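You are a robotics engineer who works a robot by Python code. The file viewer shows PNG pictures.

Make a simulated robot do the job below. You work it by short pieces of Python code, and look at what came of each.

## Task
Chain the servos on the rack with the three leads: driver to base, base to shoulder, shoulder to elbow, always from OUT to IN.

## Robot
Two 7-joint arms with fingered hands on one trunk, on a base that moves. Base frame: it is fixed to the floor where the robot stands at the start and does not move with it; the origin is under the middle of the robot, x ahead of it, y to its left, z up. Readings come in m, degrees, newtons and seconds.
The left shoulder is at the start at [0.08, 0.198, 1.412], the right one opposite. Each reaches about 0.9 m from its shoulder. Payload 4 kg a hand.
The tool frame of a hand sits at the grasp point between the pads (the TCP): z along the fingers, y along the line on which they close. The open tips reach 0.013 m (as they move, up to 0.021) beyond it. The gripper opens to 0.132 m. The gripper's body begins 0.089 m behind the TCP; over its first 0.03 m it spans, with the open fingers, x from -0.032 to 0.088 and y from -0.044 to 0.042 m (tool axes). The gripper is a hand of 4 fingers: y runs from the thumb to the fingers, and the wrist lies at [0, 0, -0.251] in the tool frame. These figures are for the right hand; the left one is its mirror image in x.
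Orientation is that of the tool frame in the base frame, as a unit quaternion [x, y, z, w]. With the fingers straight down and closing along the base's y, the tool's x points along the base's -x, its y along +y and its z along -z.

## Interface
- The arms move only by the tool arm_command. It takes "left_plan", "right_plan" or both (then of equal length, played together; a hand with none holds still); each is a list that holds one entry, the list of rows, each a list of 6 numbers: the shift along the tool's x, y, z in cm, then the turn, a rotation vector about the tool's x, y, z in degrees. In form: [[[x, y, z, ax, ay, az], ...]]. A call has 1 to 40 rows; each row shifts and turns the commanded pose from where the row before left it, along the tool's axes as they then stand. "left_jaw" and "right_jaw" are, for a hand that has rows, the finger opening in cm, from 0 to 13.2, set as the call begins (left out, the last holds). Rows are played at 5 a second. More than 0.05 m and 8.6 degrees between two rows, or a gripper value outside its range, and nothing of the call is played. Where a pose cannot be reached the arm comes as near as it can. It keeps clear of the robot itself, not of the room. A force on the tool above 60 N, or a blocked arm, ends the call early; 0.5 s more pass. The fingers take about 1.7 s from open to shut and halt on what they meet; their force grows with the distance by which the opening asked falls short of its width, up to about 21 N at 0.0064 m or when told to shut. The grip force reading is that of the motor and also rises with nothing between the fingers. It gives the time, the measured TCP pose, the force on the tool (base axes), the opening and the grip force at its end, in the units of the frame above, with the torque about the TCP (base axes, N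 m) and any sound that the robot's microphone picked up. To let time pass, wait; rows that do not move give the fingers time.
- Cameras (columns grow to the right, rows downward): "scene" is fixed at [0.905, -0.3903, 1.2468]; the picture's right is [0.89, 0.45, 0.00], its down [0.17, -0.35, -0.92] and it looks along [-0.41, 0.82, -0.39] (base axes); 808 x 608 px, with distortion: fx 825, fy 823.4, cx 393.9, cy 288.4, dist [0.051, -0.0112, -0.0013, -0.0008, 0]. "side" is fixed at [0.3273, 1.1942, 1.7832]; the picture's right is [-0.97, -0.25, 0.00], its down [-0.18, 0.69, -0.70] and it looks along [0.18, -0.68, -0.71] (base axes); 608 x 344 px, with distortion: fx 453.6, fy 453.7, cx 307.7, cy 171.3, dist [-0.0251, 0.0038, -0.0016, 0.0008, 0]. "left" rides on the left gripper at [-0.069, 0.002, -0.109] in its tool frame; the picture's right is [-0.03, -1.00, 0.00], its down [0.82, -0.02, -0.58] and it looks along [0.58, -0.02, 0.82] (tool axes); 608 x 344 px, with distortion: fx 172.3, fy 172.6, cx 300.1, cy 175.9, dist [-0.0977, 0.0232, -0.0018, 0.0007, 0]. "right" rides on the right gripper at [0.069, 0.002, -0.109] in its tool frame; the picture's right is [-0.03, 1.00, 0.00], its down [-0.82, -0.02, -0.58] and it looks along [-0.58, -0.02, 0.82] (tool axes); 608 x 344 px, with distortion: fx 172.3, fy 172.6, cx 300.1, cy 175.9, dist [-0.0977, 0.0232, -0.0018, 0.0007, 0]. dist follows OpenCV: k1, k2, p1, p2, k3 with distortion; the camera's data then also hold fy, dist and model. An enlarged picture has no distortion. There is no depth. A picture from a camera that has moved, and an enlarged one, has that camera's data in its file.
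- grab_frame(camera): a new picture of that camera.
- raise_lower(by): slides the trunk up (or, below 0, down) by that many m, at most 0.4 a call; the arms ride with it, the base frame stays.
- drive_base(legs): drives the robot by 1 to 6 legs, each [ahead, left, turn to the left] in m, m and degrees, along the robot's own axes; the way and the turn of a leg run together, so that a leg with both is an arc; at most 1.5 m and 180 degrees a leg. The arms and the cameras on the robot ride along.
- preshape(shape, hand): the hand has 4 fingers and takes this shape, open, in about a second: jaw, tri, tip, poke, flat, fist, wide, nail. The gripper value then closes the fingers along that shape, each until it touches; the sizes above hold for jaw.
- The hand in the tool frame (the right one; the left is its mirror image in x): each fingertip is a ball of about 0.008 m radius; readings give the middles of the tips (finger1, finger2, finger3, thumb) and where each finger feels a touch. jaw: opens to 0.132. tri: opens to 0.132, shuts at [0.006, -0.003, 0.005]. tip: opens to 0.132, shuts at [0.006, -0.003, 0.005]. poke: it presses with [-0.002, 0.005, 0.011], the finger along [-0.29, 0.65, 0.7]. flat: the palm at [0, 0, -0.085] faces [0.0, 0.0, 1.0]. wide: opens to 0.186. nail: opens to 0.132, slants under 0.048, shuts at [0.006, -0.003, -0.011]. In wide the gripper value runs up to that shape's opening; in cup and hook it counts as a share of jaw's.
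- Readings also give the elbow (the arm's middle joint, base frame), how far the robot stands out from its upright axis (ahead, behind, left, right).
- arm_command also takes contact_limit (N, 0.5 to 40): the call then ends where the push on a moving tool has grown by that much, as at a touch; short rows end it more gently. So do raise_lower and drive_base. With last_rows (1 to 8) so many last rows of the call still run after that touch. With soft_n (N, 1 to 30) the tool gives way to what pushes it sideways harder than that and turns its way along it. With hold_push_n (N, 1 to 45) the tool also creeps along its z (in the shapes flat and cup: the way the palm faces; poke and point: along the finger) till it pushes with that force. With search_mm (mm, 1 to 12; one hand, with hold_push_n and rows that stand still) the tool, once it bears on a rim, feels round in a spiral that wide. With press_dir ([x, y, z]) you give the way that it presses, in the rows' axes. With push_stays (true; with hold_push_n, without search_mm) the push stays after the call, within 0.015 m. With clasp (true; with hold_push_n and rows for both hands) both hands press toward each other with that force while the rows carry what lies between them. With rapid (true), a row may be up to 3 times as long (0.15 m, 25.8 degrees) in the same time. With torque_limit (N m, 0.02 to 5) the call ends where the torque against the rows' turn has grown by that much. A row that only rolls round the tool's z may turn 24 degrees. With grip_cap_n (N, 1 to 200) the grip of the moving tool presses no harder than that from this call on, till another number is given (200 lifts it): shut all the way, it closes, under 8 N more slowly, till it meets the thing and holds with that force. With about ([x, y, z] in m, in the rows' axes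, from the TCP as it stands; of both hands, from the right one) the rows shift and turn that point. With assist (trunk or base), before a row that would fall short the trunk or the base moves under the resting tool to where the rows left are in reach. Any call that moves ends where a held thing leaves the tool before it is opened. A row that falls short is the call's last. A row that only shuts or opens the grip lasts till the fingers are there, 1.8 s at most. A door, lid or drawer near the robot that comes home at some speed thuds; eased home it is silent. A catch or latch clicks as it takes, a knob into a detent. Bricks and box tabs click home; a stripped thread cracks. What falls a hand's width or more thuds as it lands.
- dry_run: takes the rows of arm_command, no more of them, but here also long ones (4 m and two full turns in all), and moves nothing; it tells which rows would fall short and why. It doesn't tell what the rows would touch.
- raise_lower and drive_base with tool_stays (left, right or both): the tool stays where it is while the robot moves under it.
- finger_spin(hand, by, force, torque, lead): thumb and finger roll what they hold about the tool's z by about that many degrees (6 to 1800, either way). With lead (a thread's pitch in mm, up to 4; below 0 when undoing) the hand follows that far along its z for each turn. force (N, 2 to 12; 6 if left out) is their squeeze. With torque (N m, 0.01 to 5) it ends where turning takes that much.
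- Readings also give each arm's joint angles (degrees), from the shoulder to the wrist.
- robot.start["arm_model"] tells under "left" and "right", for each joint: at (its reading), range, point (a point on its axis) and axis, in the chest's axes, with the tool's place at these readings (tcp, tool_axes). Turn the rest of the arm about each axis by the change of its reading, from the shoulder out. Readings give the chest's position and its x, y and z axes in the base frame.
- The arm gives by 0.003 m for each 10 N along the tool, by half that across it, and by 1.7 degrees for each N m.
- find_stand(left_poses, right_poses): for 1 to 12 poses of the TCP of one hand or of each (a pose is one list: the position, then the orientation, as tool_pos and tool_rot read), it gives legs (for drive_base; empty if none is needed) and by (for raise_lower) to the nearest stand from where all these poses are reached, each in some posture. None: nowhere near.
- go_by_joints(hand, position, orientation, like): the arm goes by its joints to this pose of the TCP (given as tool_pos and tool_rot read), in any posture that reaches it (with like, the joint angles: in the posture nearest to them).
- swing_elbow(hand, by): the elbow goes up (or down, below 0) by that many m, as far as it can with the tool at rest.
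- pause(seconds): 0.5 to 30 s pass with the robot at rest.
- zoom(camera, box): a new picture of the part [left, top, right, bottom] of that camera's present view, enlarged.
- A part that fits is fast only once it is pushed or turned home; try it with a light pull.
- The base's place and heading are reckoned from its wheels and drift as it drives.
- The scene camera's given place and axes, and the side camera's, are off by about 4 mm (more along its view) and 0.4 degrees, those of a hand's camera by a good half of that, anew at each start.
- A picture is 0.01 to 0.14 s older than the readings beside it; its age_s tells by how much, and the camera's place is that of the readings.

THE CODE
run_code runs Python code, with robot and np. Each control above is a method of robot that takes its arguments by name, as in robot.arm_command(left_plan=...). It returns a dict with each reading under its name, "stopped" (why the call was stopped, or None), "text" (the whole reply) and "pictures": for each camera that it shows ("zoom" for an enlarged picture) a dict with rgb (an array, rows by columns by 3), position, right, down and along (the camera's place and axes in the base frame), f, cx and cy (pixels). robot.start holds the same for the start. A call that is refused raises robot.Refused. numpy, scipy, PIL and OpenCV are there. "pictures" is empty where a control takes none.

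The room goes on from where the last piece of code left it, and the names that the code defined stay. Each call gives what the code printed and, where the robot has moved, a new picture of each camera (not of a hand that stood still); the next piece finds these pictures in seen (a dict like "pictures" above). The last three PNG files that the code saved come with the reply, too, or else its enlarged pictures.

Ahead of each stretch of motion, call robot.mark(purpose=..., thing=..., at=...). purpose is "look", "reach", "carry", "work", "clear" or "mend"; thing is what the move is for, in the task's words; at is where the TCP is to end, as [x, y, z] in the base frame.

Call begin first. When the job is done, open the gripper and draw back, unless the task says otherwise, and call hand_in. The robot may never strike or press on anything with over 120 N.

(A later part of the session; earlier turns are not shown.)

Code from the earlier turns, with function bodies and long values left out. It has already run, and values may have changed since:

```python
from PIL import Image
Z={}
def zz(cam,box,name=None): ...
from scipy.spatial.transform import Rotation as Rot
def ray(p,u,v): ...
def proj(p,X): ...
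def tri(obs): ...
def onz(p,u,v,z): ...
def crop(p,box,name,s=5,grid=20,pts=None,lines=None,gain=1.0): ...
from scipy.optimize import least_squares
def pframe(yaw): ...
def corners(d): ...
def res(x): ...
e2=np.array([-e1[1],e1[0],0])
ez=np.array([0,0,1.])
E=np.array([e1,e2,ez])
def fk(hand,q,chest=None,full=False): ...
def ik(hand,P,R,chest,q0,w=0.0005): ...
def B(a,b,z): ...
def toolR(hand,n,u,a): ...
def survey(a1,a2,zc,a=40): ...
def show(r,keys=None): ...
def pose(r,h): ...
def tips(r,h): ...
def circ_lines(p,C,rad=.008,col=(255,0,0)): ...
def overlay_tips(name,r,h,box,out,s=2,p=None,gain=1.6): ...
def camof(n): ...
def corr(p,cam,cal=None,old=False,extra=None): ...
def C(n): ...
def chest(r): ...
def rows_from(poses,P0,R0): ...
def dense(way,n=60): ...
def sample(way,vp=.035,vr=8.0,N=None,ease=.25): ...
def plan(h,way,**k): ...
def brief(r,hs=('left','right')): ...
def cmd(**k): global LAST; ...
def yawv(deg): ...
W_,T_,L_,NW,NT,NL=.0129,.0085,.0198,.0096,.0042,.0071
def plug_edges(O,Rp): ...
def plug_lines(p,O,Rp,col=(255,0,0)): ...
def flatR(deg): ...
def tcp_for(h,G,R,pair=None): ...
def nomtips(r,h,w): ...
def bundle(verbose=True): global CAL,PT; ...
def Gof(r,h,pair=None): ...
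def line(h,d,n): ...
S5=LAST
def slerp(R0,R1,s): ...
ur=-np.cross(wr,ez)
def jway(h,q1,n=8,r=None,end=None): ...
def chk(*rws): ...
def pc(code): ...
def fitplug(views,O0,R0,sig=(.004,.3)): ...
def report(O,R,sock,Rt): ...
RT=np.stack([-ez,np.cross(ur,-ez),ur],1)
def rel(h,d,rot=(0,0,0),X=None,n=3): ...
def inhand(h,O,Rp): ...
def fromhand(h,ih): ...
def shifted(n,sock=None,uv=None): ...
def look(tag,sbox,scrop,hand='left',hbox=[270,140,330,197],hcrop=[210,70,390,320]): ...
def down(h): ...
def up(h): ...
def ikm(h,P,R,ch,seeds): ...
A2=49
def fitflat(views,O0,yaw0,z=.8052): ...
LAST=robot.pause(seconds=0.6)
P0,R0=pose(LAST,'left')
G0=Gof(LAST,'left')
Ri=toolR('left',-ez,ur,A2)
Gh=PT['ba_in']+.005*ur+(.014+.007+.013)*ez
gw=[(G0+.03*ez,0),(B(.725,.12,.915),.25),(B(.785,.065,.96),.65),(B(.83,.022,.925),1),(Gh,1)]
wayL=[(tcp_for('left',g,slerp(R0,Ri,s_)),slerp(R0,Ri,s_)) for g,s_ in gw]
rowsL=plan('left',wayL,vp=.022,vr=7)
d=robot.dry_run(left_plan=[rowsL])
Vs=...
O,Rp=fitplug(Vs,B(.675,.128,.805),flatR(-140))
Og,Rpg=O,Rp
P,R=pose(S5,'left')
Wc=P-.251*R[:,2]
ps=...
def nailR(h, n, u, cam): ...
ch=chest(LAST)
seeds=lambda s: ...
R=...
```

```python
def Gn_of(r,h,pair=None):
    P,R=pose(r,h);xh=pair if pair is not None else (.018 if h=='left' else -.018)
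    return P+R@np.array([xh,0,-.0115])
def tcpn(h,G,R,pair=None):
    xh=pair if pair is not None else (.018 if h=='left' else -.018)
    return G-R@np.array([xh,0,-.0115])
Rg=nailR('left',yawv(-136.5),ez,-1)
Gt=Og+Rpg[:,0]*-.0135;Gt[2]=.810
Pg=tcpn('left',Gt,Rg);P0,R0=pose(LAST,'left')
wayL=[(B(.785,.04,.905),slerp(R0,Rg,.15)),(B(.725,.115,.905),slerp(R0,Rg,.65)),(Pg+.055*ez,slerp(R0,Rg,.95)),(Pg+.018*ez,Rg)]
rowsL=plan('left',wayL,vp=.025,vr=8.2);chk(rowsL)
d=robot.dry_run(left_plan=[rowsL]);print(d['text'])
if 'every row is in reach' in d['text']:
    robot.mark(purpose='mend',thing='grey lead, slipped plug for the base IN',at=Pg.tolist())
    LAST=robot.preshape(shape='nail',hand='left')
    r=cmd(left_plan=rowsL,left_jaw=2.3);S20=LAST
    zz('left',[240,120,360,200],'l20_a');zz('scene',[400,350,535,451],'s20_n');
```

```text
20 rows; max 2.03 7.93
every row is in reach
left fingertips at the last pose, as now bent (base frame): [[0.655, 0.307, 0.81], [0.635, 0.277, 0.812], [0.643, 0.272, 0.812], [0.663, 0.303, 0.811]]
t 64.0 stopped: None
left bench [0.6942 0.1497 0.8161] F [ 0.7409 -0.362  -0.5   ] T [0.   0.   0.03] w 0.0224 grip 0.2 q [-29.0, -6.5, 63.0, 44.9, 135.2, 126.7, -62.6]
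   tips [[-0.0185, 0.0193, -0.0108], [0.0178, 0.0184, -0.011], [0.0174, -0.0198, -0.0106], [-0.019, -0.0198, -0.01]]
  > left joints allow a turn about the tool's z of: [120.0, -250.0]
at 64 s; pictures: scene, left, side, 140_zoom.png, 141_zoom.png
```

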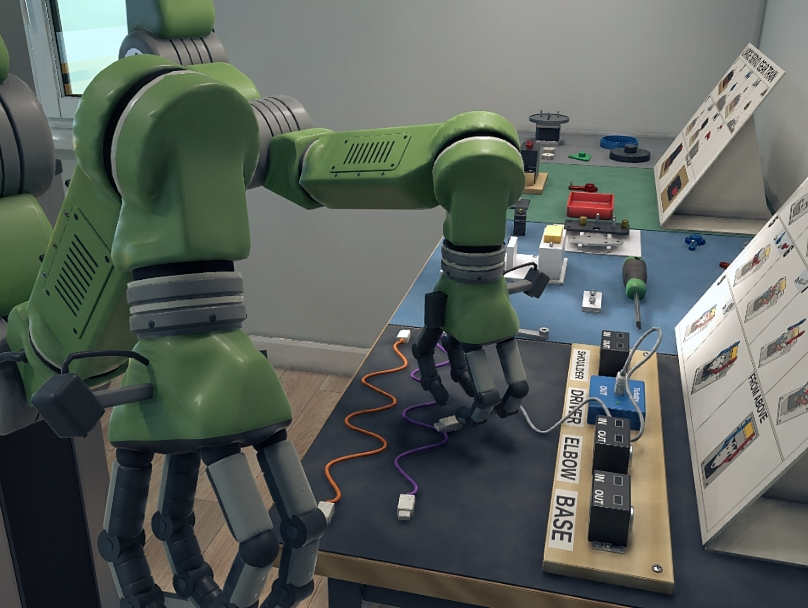

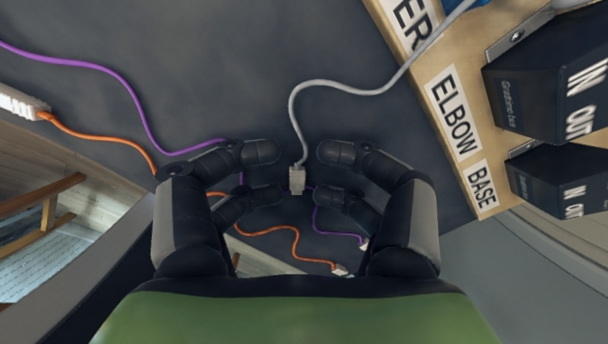

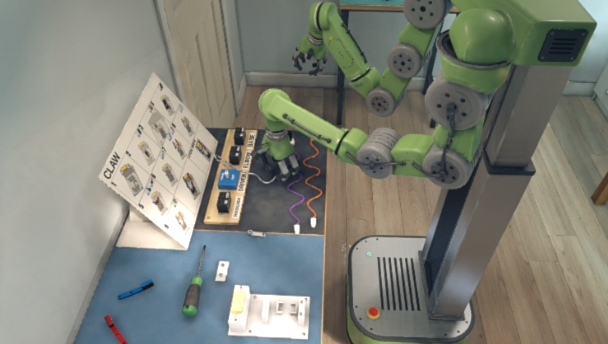

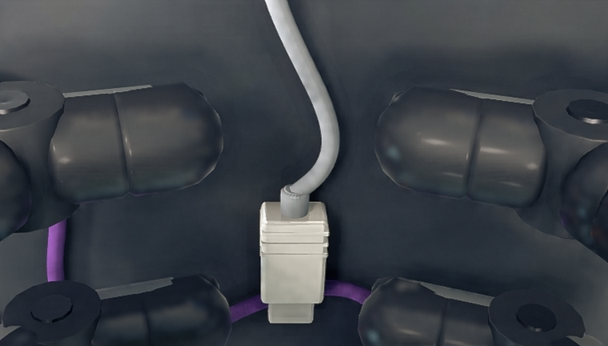

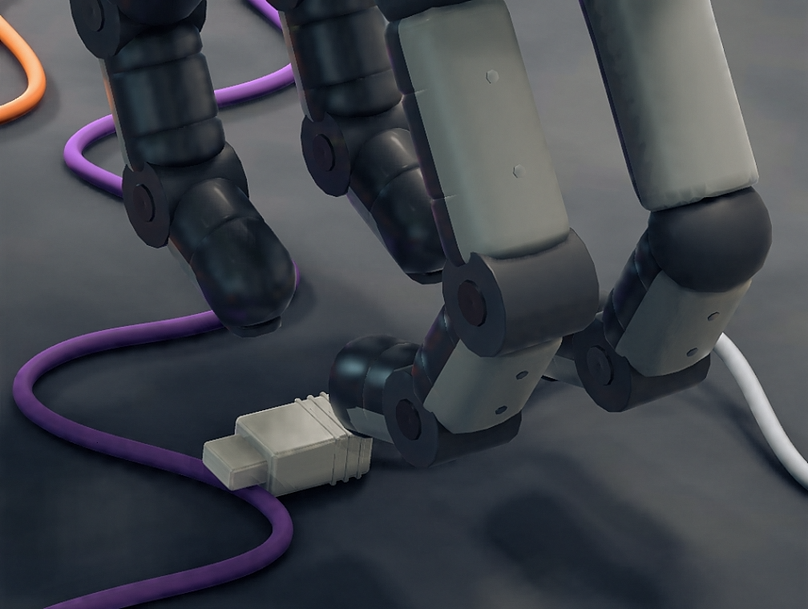

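```python
p=C('l20_a')
for nm,uv,z in(('front top',(292.5,303),.8112),('nose tip top',(291,323),.8095)):
    X=onz(p,*uv,z);print(nm,E@X,Rpg.T@(Gn_of(LAST,'left')-X)*1000)
print(Rpg.T@(Gn_of(LAST,'left')-Og)*1000)
X=onz(p,292.5,303,.8112);gg=flatR(-136.4).T@(Gn_of(LAST,'left')-X);print(gg)
dxy=flatR(-136.4)@np.array([-.0135-gg[0],-gg[1],0]);print(E@dxy)
r=cmd(left_plan=line('left',dxy-.012*ez,2)+line('left',B(0,0,-.009),5),contact_limit=3)
print(E@Gn_of(LAST,'left'))
zz('left',[250,135,350,215],'l21_a');zz('scene',[400,370,535,471],'s21_n');
```

```text
front top [0.6719 0.1288 0.8112] [-11.8554  -0.5465  17.0339]
nose tip top [0.6666 0.1241 0.8095] [-18.7776  -0.4289  19.0702]
[-10.8613  -1.5592  21.1658]
[-0.0126  0.0003  0.0165]
[0.0004 0.0008 0.    ]
t 66.2 stopped: stopped in row 7 (left hand): the force on the tool changed by as much as was asked; the commanded pose now lies on the row's line, as far along as the tool got
left bench [0.6948 0.1488 0.7971] F [0.2164 0.0562 0.    ] T [ 0.0169 -0.0649  0.01  ] w 0.0227 grip 0.0 q [-29.2, -5.1, 59.3, 45.0, 137.5, 123.0, -60.2]
   tips [[-0.0185, 0.0193, -0.0108], [0.0178, 0.0184, -0.011], [0.019, -0.0188, -0.0112], [-0.0184, -0.0189, -0.0105]]
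  > left joints allow a turn about the tool's z of: [120.0, -240.0]
  > stopped in row 7 (left hand): the force on the tool changed by as much as was asked; the commanded pose now lies on the row's line, as far along as the tool got
[0.6819 0.1363 0.8087]
at 66 s; pictures: scene, left, side, 144_zoom.png, 145_zoom.png
```

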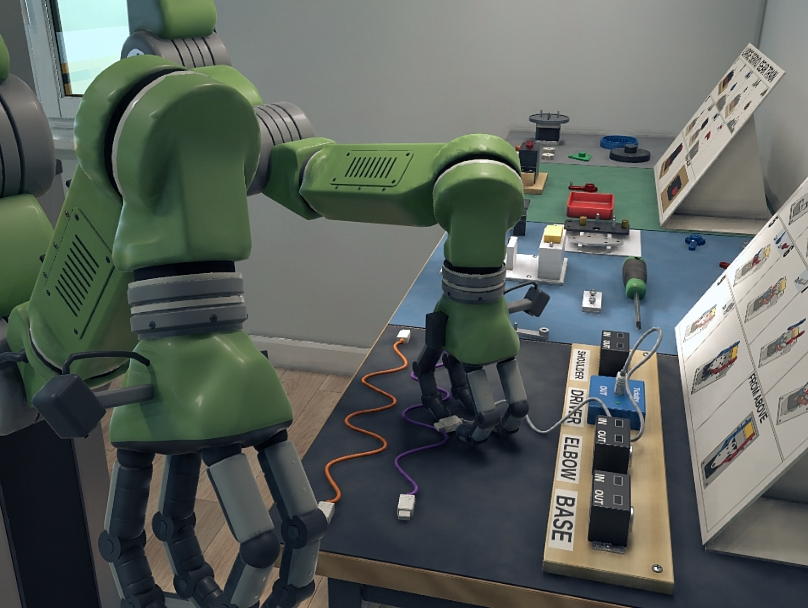

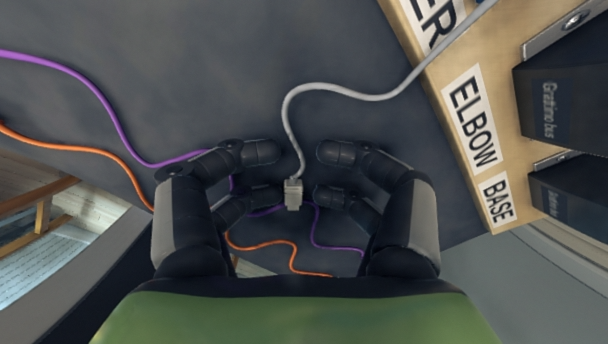

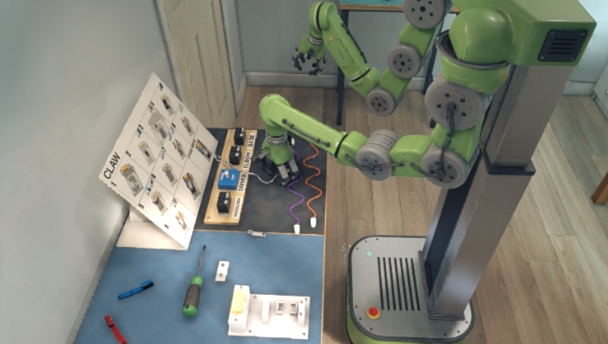

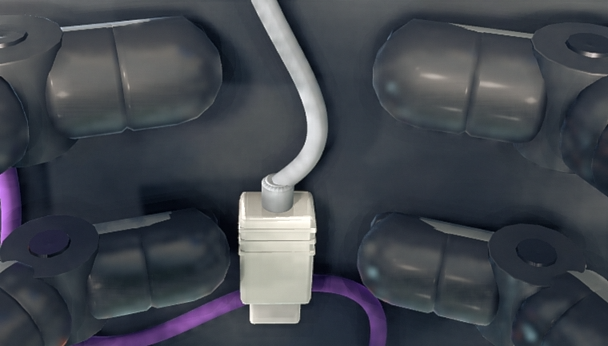

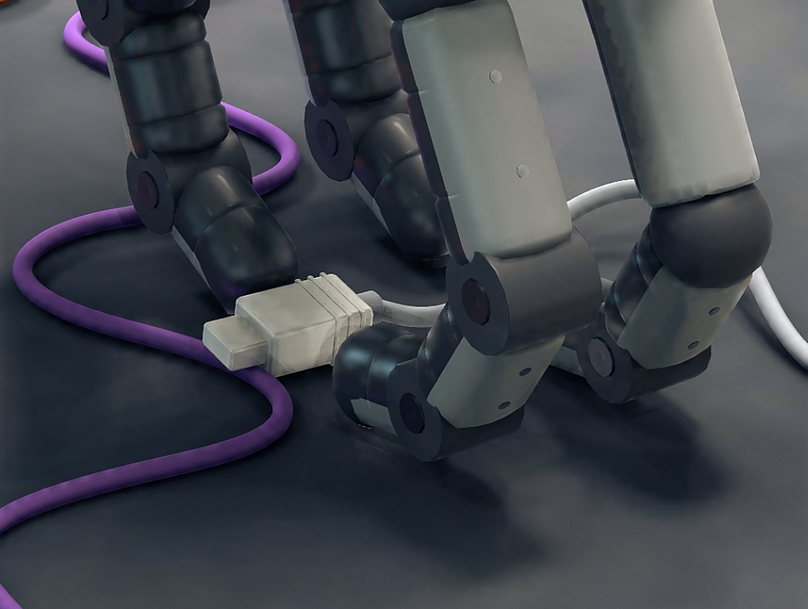

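```python
r=cmd(left_plan=line('left',flatR(-136.4)@np.array([-.0028,-.0028,0]),1)+[[0]*6]*2,hold_push_n=3)
r=cmd(left_plan=[[0]*6]*8,left_jaw=0,grip_cap_n=6,hold_push_n=3)
print(E@Gn_of(LAST,'left'))
zz('left',[250,135,350,215],'l22_a');zz('scene',[400,370,535,471],'s22_n');
```

```text
t 67.0 stopped: None
left bench [0.696  0.1523 0.7979] F [-0.7863 -1.7753  3.9   ] T [ 0.0077 -0.0119 -0.02  ] w 0.0226 grip 0.1 q [-28.6, -5.7, 59.5, 45.4, 137.6, 122.8, -60.6]
   tips [[-0.0185, 0.0193, -0.0108], [0.0178, 0.0184, -0.011], [0.019, -0.0188, -0.0112], [-0.0184, -0.0189, -0.0105]]
  > left_mean force: [-0.01, -1.41, 2.97]
  > left_touch: [[-0.0192, 0.0194, -0.0029], [0.0176, 0.0173, -0.0034], [0.0169, -0.0175, -0.003], [-0.0171, -0.0187, -0.003]]
  > right_mean force: [-0.79, -0.01, 0.15]
  > left joints allow a turn about the tool's z of: [120.0, -240.0]
t 68.8 stopped: None
left bench [0.6957 0.1527 0.7979] F [ 0.121  -1.3548  2.4   ] T [ 0.0231 -0.0356  0.05  ] w 0.0038 grip 5.4 q [-28.7, -5.7, 59.6, 45.3, 137.4, 123.0, -60.6]
   tips [[-0.0182, 0.0059, -0.0115], [0.018, 0.0127, -0.0112], [0.0177, -0.0118, -0.0121], [-0.0195, -0.0079, -0.0112]]
  > left_mean force: [-0.25, 0.12, 3.67]
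  > left_touch: [[-0.0186, 0.006, -0.0032], [0.0185, 0.0073, -0.0114], [0.0196, -0.007, -0.0122], [-0.0189, -0.0075, -0.0031]]
  > right_mean force: [0.15, 0.18, 0.05]
  > left joints allow a turn about the tool's z of: [120.0, -240.0]
[0.6828 0.1402 0.8094]
at 69 s; pictures: scene, left, side, 149_zoom.png, 150_zoom.png
```

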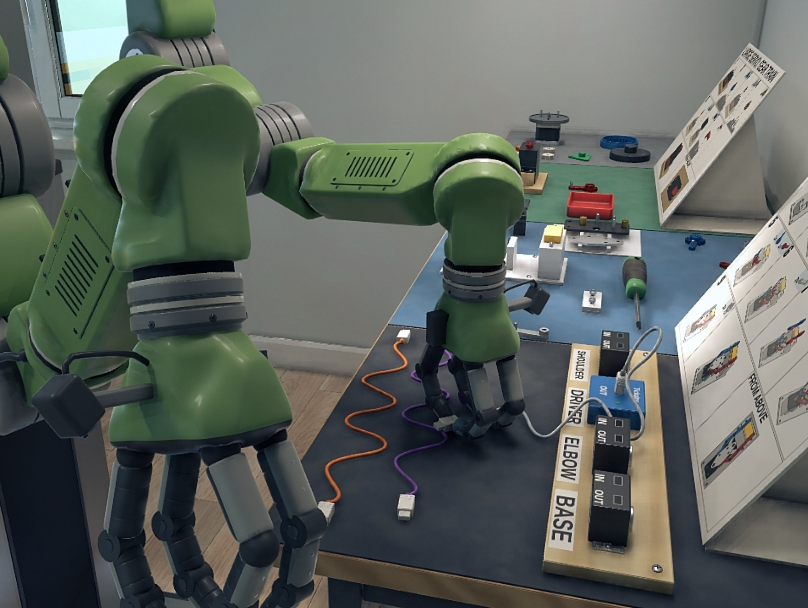

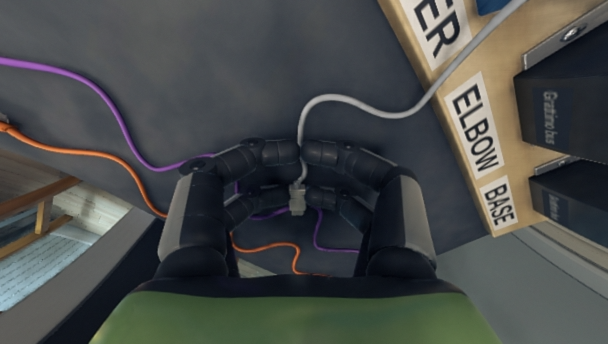

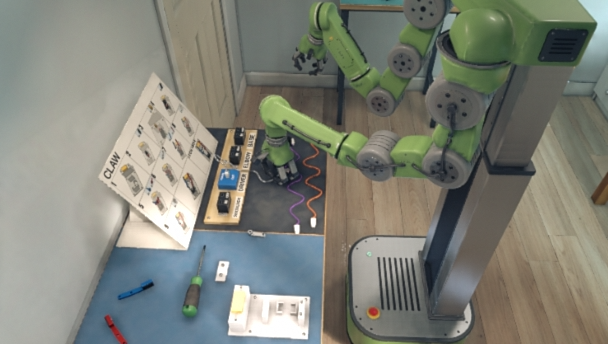

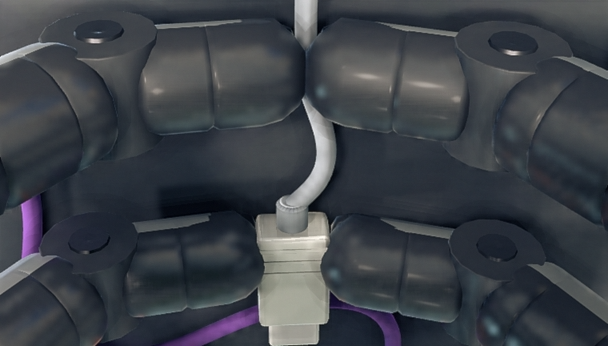

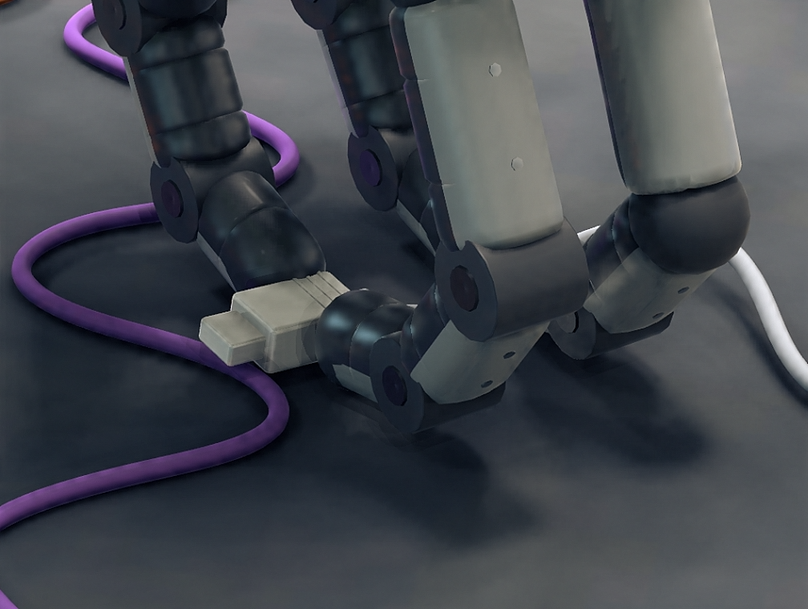

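```python
robot.mark(purpose='carry',thing='grey lead, plug for the base IN',at=(PT['ba_in']+B(0,0,.032)).tolist())
r=cmd(left_plan=line('left',B(0,0,.006),1)+line('left',B(0,0,.016),2))
zz('left',[250,135,350,215],'l23_a');zz('scene',[400,360,535,461],'s23_n');
```

```text
t 70.0 stopped: None
left bench [0.6939 0.1514 0.819 ] F [-1.0136  0.5221  0.    ] T [0.0119 0.0077 0.    ] w 0.0036 grip 5.9 q [-28.7, -6.7, 63.2, 45.2, 134.9, 127.3, -63.2]
   tips [[-0.0182, 0.0059, -0.0115], [0.018, 0.0124, -0.0105], [0.0177, -0.0118, -0.0121], [-0.0191, -0.0087, -0.0106]]
  > left_touch: [-, [0.0182, 0.0074, -0.0113], [0.0188, -0.0066, -0.0121], -]
  > left joints allow a turn about the tool's z of: [120.0, -250.0]
at 70 s; pictures: scene, left, side, 153_zoom.png, 154_zoom.png
```

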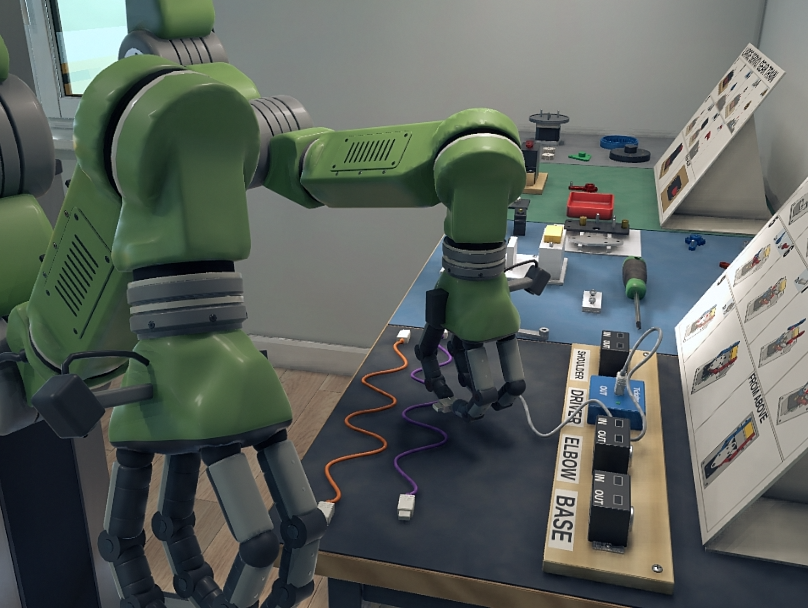

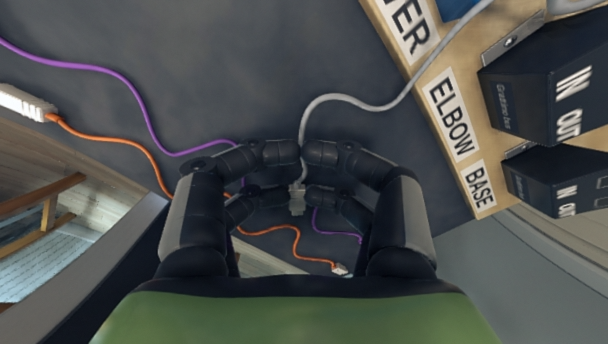

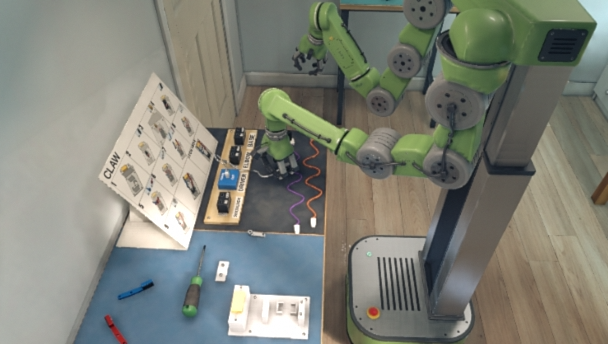

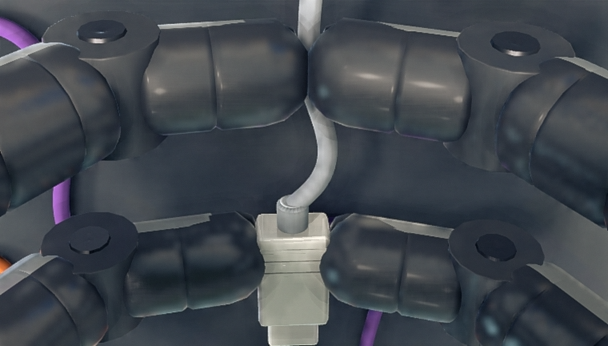

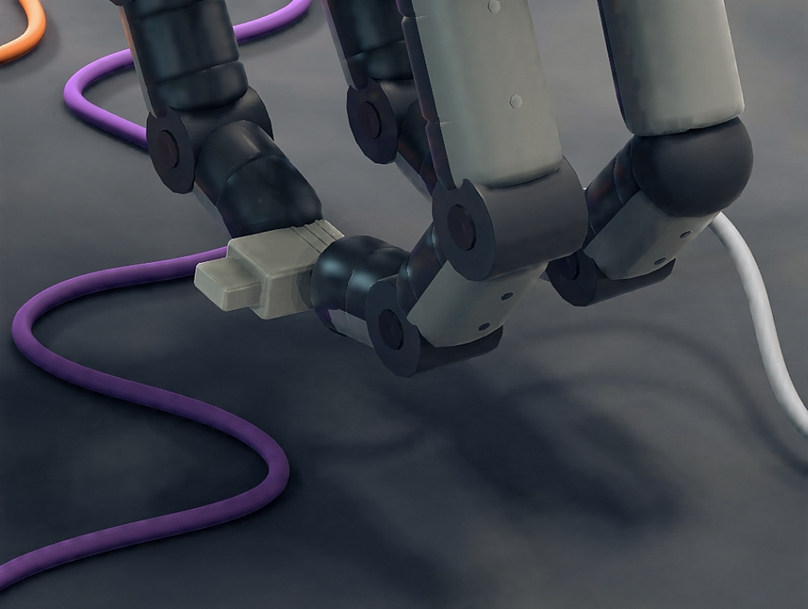

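```python
r=cmd(left_plan=line('left',B(0.003,0,.012),4),left_jaw=0,grip_cap_n=18)
zz('left',[250,140,350,220],'l24_a');zz('scene',[400,350,535,451],'s24_n');
crop('l24_a',[230,170,360,344],'a.png',4,gain=1.4);crop('s24_n',[180,190,380,340],'b.png',4,gain=1.4);
```

```text
t 71.1 stopped: None
left bench [0.6978 0.1521 0.8301] F [ 0.0624  0.2934 -0.6   ] T [-0.0139 -0.0175  0.02  ] w 0.0021 grip 18.2 q [-28.5, -6.2, 64.7, 44.4, 133.7, 129.2, -64.6]
   tips [[-0.0175, 0.0053, -0.0113], [0.018, 0.0124, -0.0105], [0.0177, -0.0118, -0.0121], [-0.0188, -0.009, -0.0107]]
  > left_touch: [-, [0.0172, 0.0067, -0.0079], [0.0188, -0.0061, -0.0081], -]
  > left joints allow a turn about the tool's z of: [120.0, -260.0]
at 71 s; pictures: scene, left, side, a.png, b.png
```

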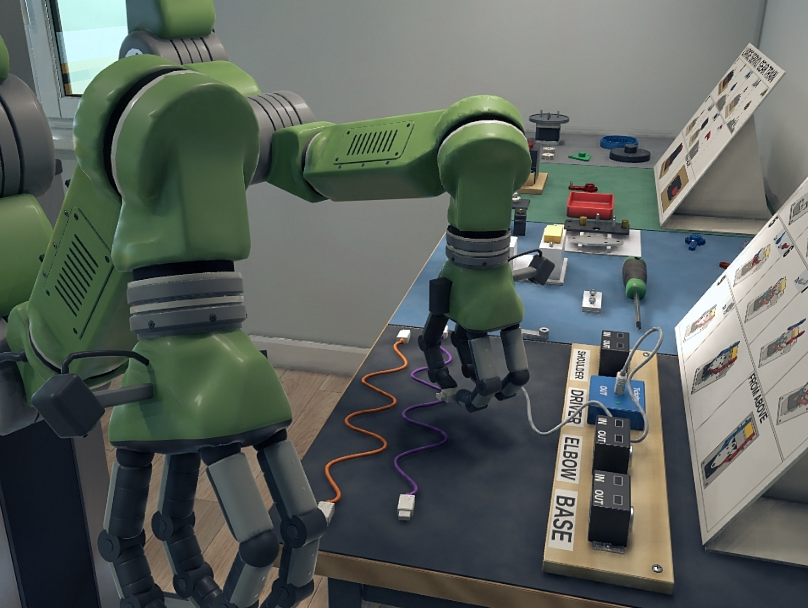

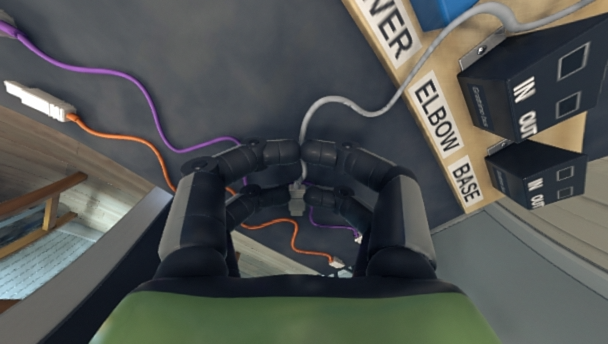

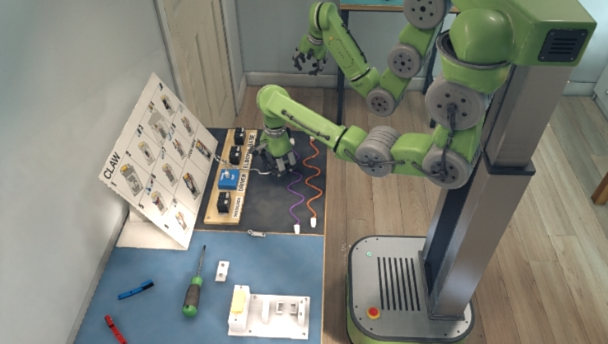

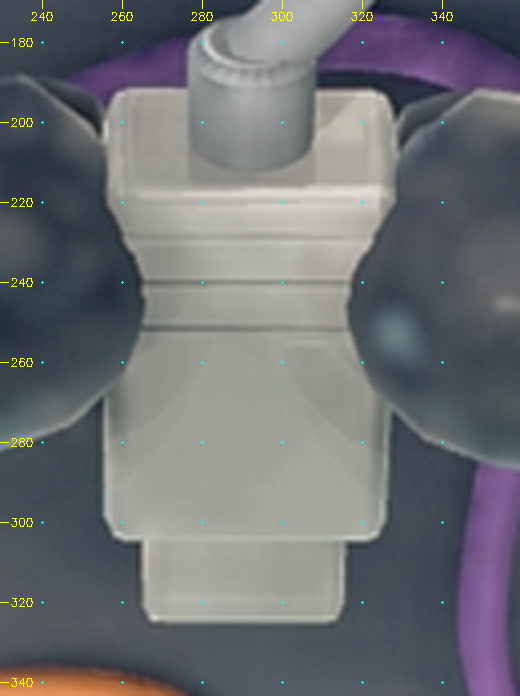

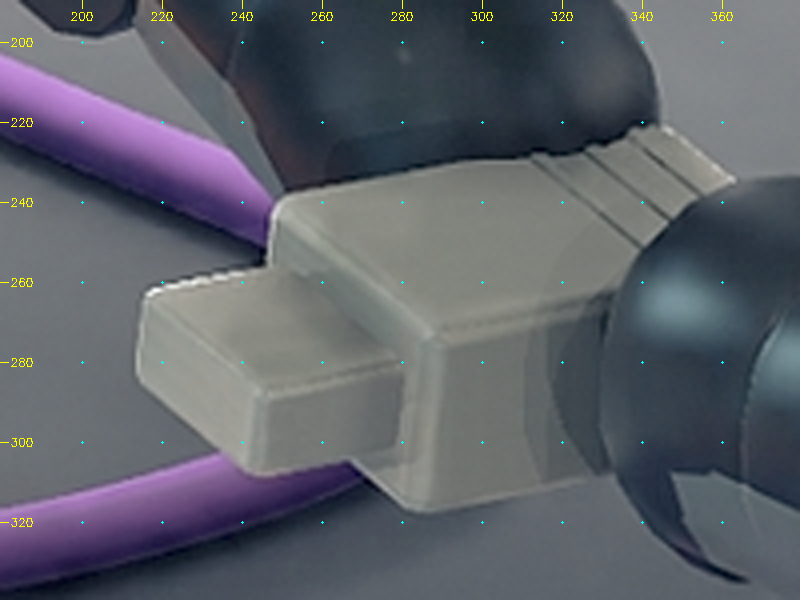

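```python
def fitfree(views,O0,R0,sig=(.004,.2),ssig=None):
    """first view is trusted; the others may be shifted by about 1.5 mm"""
    nv=len(views)
    def un(x): return O0+x[:3],Rot.from_rotvec(x[3:6]).as_matrix()@R0,np.r_[np.zeros(3),x[6:]].reshape(nv,3)
    def f(x):
        O,R,S=un(x);r=[]
        for (p,pts),s_ in zip(views,S):
            for c,u,v in pts:
                q=proj(p,O+s_+R@pc(c))[0]
                if u is not None:r.append(q[0]-u)
                if v is not None:r.append(q[1]-v)
        return np.r_[r,x[:3]/sig[0],x[3:6]/sig[1],x[6:]/(ssig or .0012)]
    s=least_squares(f,np.zeros(3+3*nv),x_scale=1e-3);O,R,S=un(s.x)
    print('rms',np.sqrt(np.mean(s.fun**2)).round(2),'O',E@O,'shifts mm',np.round(S@E.T*1000,1).tolist());return O,R
O,Rp=fitfree([(C('l24_a'),[('t++',316,325),('t-+',265,325),('f++',326,305),('f-+',255,305),('r++',328,217),('r-+',256,218),('r+-',327,191.5),('r--',257,191.5)]),
 (C('s24_n'),[('t++',246,286),('t+-',244,309),('t-+',215,262),('t--',213,283),('f++',288,273),('f+-',285,319),('f-+',248,238),('r-+',344,220)])],Og+.033*ez,Rpg)
IH=inhand('left',O,Rp);print(IH[0]*1000,IH[1]);print('G in plug',Rp.T@(Gn_of(LAST,'left')-O)*1000)
def tool_for(ih,O,Rp):
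    R=Rp@ih[1].T;return O-R@ih[0],R
Pi,Ri=tool_for(IH,PT['ba_in']+(NL+.010)*ez,RT);print(E@Pi,E@Ri,'wrist',E@(Pi-.251*Ri[:,2]))
P0,R0=pose(LAST,'left')
wayL=[(B(.715,.135,.885),slerp(R0,Ri,.15)),(B(.775,.075,.95),slerp(R0,Ri,.6)),(Pi+B(-.005,.003,.035),Ri),(Pi,Ri)]
rowsL=plan('left',wayL,vp=.02,vr=6.5);chk(rowsL)
d=robot.dry_run(left_plan=[rowsL]);print(d['text'])
```

```text
rms 0.83 O [0.6727 0.1277 0.8405] shifts mm [[0.0, 0.0, 0.0], [1.6, 1.4, 0.6]]
[ 35.0535  -0.2413 -10.3092] [[ 0.9952 -0.008  -0.0977]
 [-0.0083 -1.     -0.0028]
 [-0.0977  0.0036 -0.9952]]
G in plug [-16.857   -0.1099   2.8509]
[0.8456 0.0179 0.9017] [[ 0.0978  0.0073  0.9952]
 [ 0.0075  0.9999 -0.0081]
 [-0.9952  0.0083  0.0977]] wrist [0.5958 0.0199 0.8771]
21 rows; max 1.91 6.2
every row is in reach
left fingertips at the last pose, as now bent (base frame): [[0.81, 0.196, 0.919], [0.812, 0.204, 0.883], [0.816, 0.18, 0.883], [0.813, 0.183, 0.92]]
at 71 s; pictures: scene, side
```

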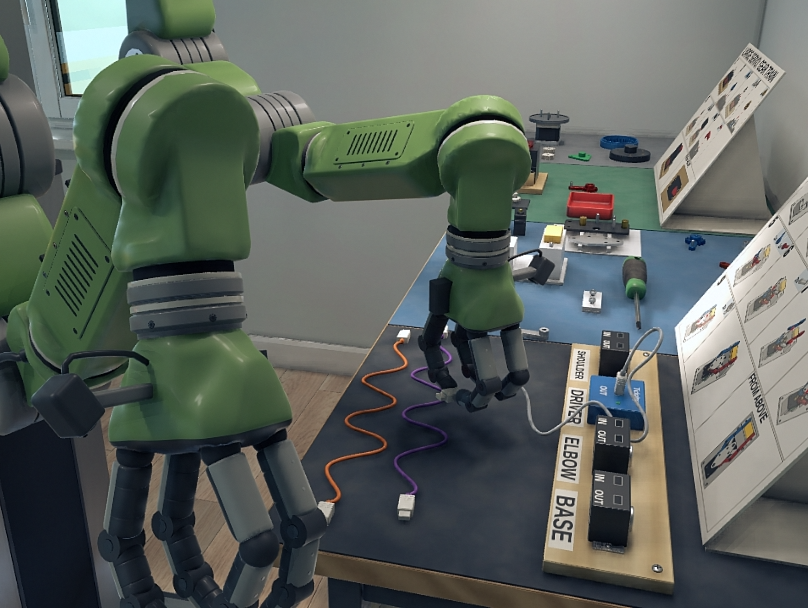

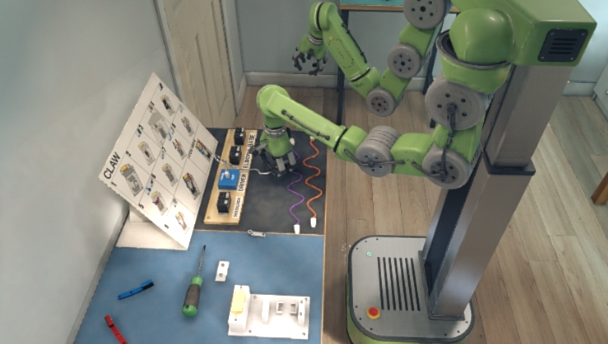

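```python
RT2=Rot.from_rotvec(e2*np.radians(3)).as_matrix()@RT
Pi,Ri=tool_for(IH,PT['ba_in']+.010*ez-RT2[:,0]*NL,RT2);print(E@Pi,E@Ri[:,2],'wrist',E@(Pi-.251*Ri[:,2]))
wayL=[(B(.715,.135,.885),slerp(R0,Ri,.15)),(B(.775,.075,.95),slerp(R0,Ri,.6)),(Pi+B(-.005,.003,.035),Ri),(Pi,Ri)]
rowsL=plan('left',wayL,vp=.02,vr=6.5);chk(rowsL)
robot.mark(purpose='carry',thing='grey lead, plug for the base IN',at=Pi.tolist())
r=cmd(left_plan=rowsL);S25=LAST
zz('left',[268,170,328,227],'l25_a');zz('scene',[550,420,685,521],'s25_a');
```

```text
[0.8478 0.0179 0.9013] [ 0.9989 -0.0081  0.0455] wrist [0.5971 0.0199 0.8898]
20 rows; max 1.97 6.41
t 75.5 stopped: None
left bench [0.8486 0.0192 0.9023] F [-0.0685 -0.8033  0.2   ] T [ 0.0273 -0.016  -0.02  ] w 0.0016 grip 18.1 q [-49.6, 12.2, 23.6, 41.8, 60.1, 59.3, 2.2]
   tips [[-0.0175, 0.0053, -0.0113], [0.0177, 0.0119, -0.0115], [0.0177, -0.0118, -0.0121], [-0.0188, -0.009, -0.0107]]
  > left_touch: [-, [0.0187, 0.0053, -0.0117], [0.0184, -0.0073, -0.0112], -]
  > left joints allow a turn about the tool's z of: [190.0, -170.0]
at 76 s; pictures: scene, left, side, 163_zoom.png, 164_zoom.png
```

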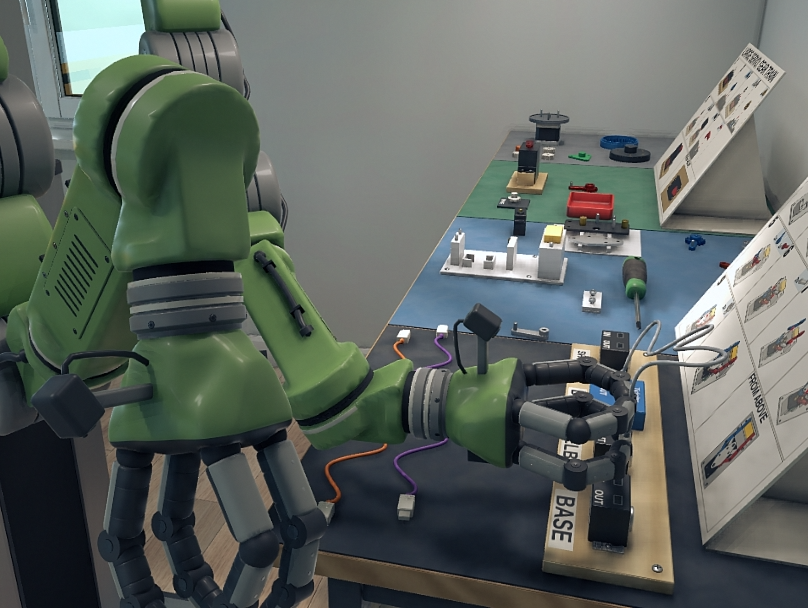

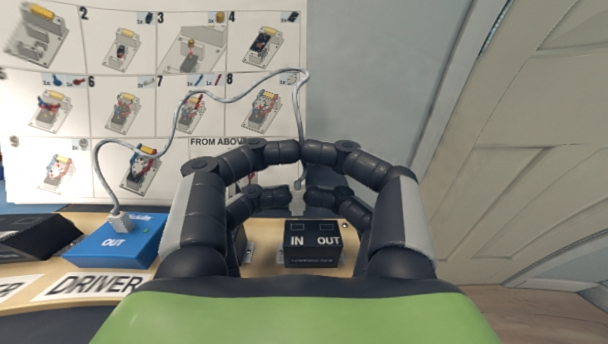

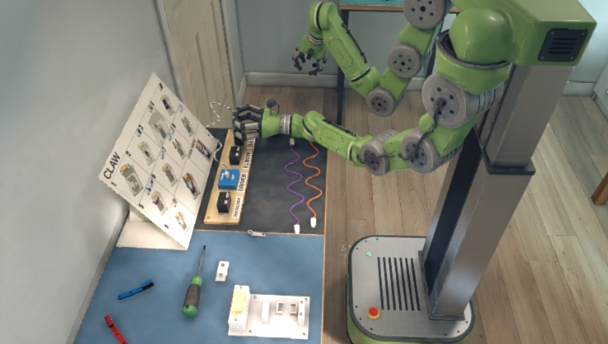

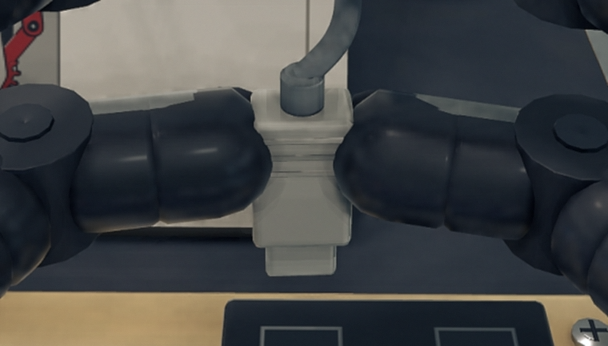

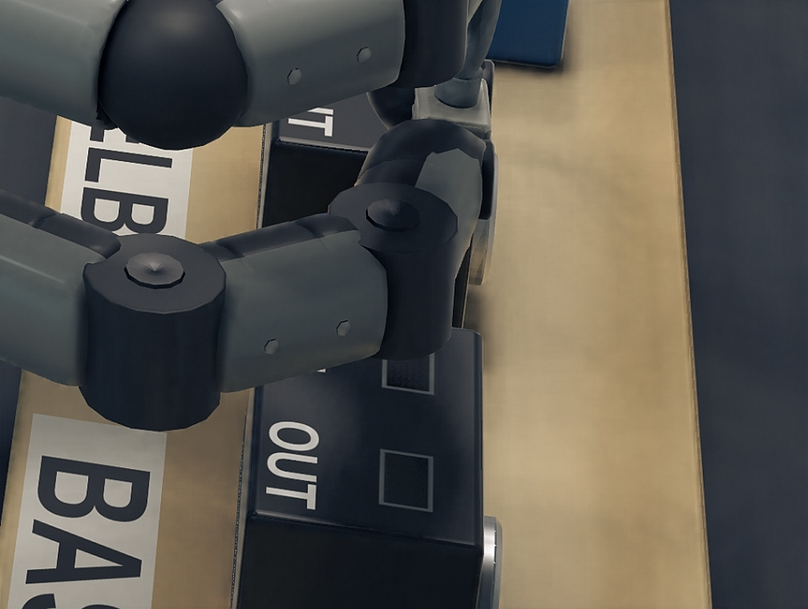

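```python
zz('left',[268,179,328,236],'l25_a')
crop('l25_a',[230,10,380,320],'a.png',3,gain=1.8);crop('s25_a',[390,50,520,160],'b.png',6,gain=1.6,grid=10);
zz('side',[205,100,307,158],'d25_a');crop('d25_a',[120,100,330,330],'c.png',4,gain=1.4);
```

```text
at 76 s; pictures: a.png, b.png, c.png
```

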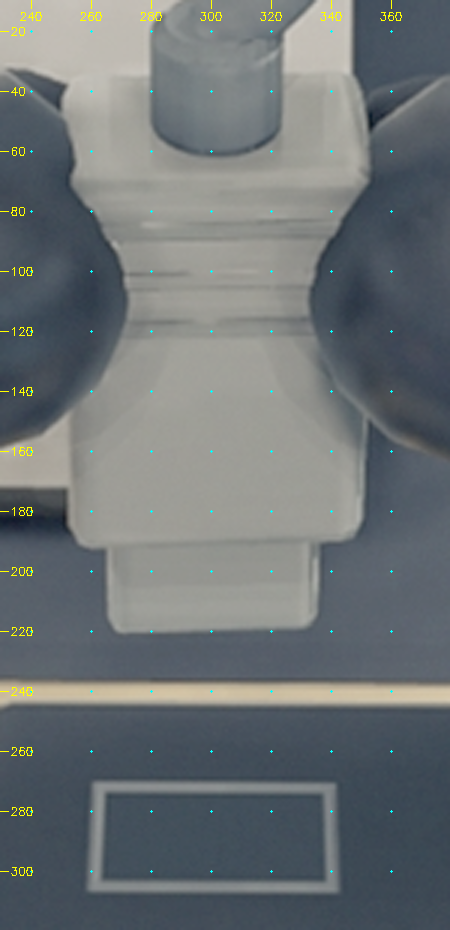

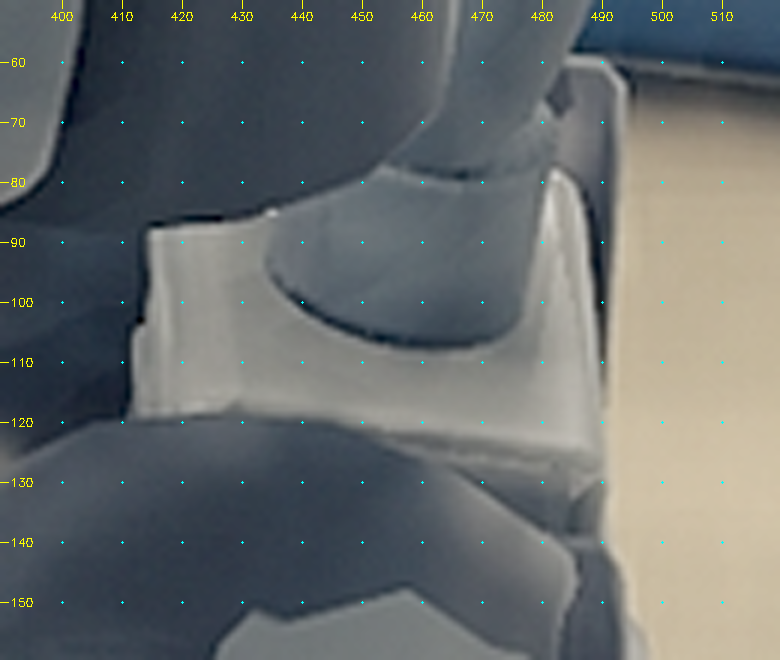

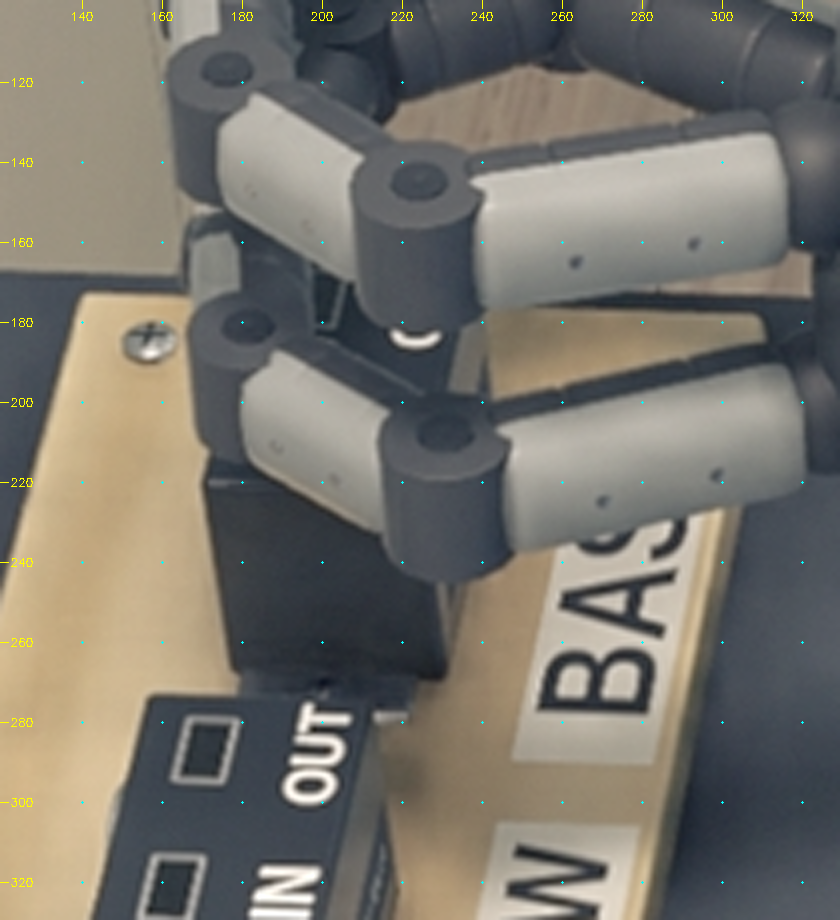

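```python
pL=shifted('l25_a','ba_in',(301,288.7));pS=shifted('s25_a','ba_out',(406.3,480))
O,Rp=fromhand('left',IH)
O,Rp=fitplug([(pL,[('t++',335.5,219),('t-+',265.5,221),('f++',350,190),('f-+',252,193),('r++',353,68),('r-+',252,71),('r+-',348,33),('r--',249,35)]),
   (pS,[('r+-',490,127),('r--',485,76),('r++',428,118)])],O,Rp,sig=(.004,.05))
report(O,Rp,'ba_in',RT)
IH2=inhand('left',O,Rp);print(IH2[0]*1000,IH2[1])
crop(pL,[230,10,380,320],'a.png',3,gain=1.8,lines=plug_lines(pL,O,Rp));crop(pS,[370,50,520,420],'b.png',3,gain=1.6,lines=plug_lines(pS,O,Rp));
```

```text
l25_a camera shift mm [ 1.8 -0.4  1.6]
s25_a camera shift mm [ 0. -0. -0.]
res [-0.1 -0.1 -0.2  0.8  0.3  0.3  0.3  1.1  1.8  0.1 -3.2  0.4  0.2 -3.5 -1.  -2.6  1.6  1.5 -0.1  0.3 -3.4  1.8]
tip - socket (mm, bench) [ 0.9895  0.3344 15.0021]  rot to target (deg, bench) [ 0.3431 -1.8139 -3.4963]
[ 31.1091  -1.169  -10.0374] [[ 0.9971 -0.0107 -0.0757]
 [-0.0157 -0.9977 -0.0655]
 [-0.0748  0.0665 -0.995 ]]
at 76 s; pictures: a.png, b.png
```

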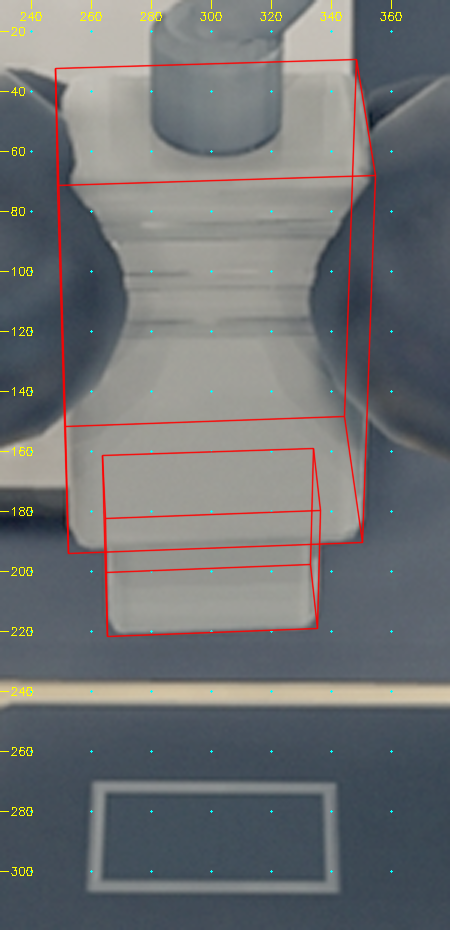

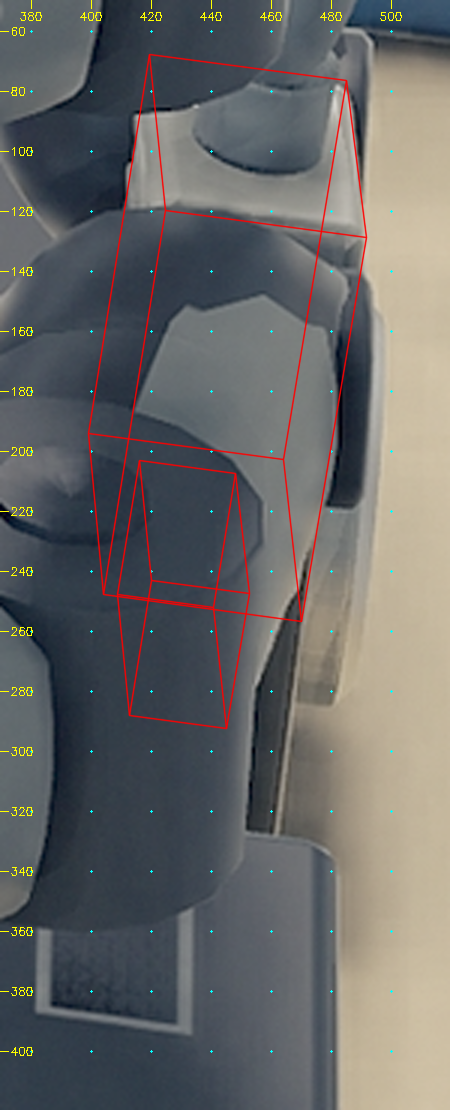

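```python
tip=O+Rp[:,0]*NL
r=cmd(left_plan=rel('left',PT['ba_in']+.003*ez-tip,B(.3,0,-3.5),tip,4)+[[0]*6]);S26=LAST
zz('left',[268,179,328,236],'l26_a');zz('scene',[550,420,685,521],'s26_a')
crop('l26_a',[230,10,380,280],'a.png',3,gain=1.8);crop('s26_a',[380,120,510,230],'b.png',6,gain=1.6,grid=10);
```

```text
t 76.7 stopped: None
left bench [0.8473 0.0176 0.8904] F [-0.0354  0.3142 -0.4   ] T [0.0181 0.037  0.01  ] w 0.0016 grip 17.8 q [-48.5, 11.0, 22.3, 42.6, 57.9, 54.6, 7.0]
   tips [[-0.0175, 0.0053, -0.0113], [0.0177, 0.0119, -0.0115], [0.0177, -0.0118, -0.0121], [-0.0188, -0.009, -0.0107]]
  > left_touch: [-, [0.018, 0.0072, -0.0128], [0.0194, -0.0074, -0.0112], -]
  > left joints allow a turn about the tool's z of: [190.0, -170.0]
at 77 s; pictures: scene, left, side, a.png, b.png
```

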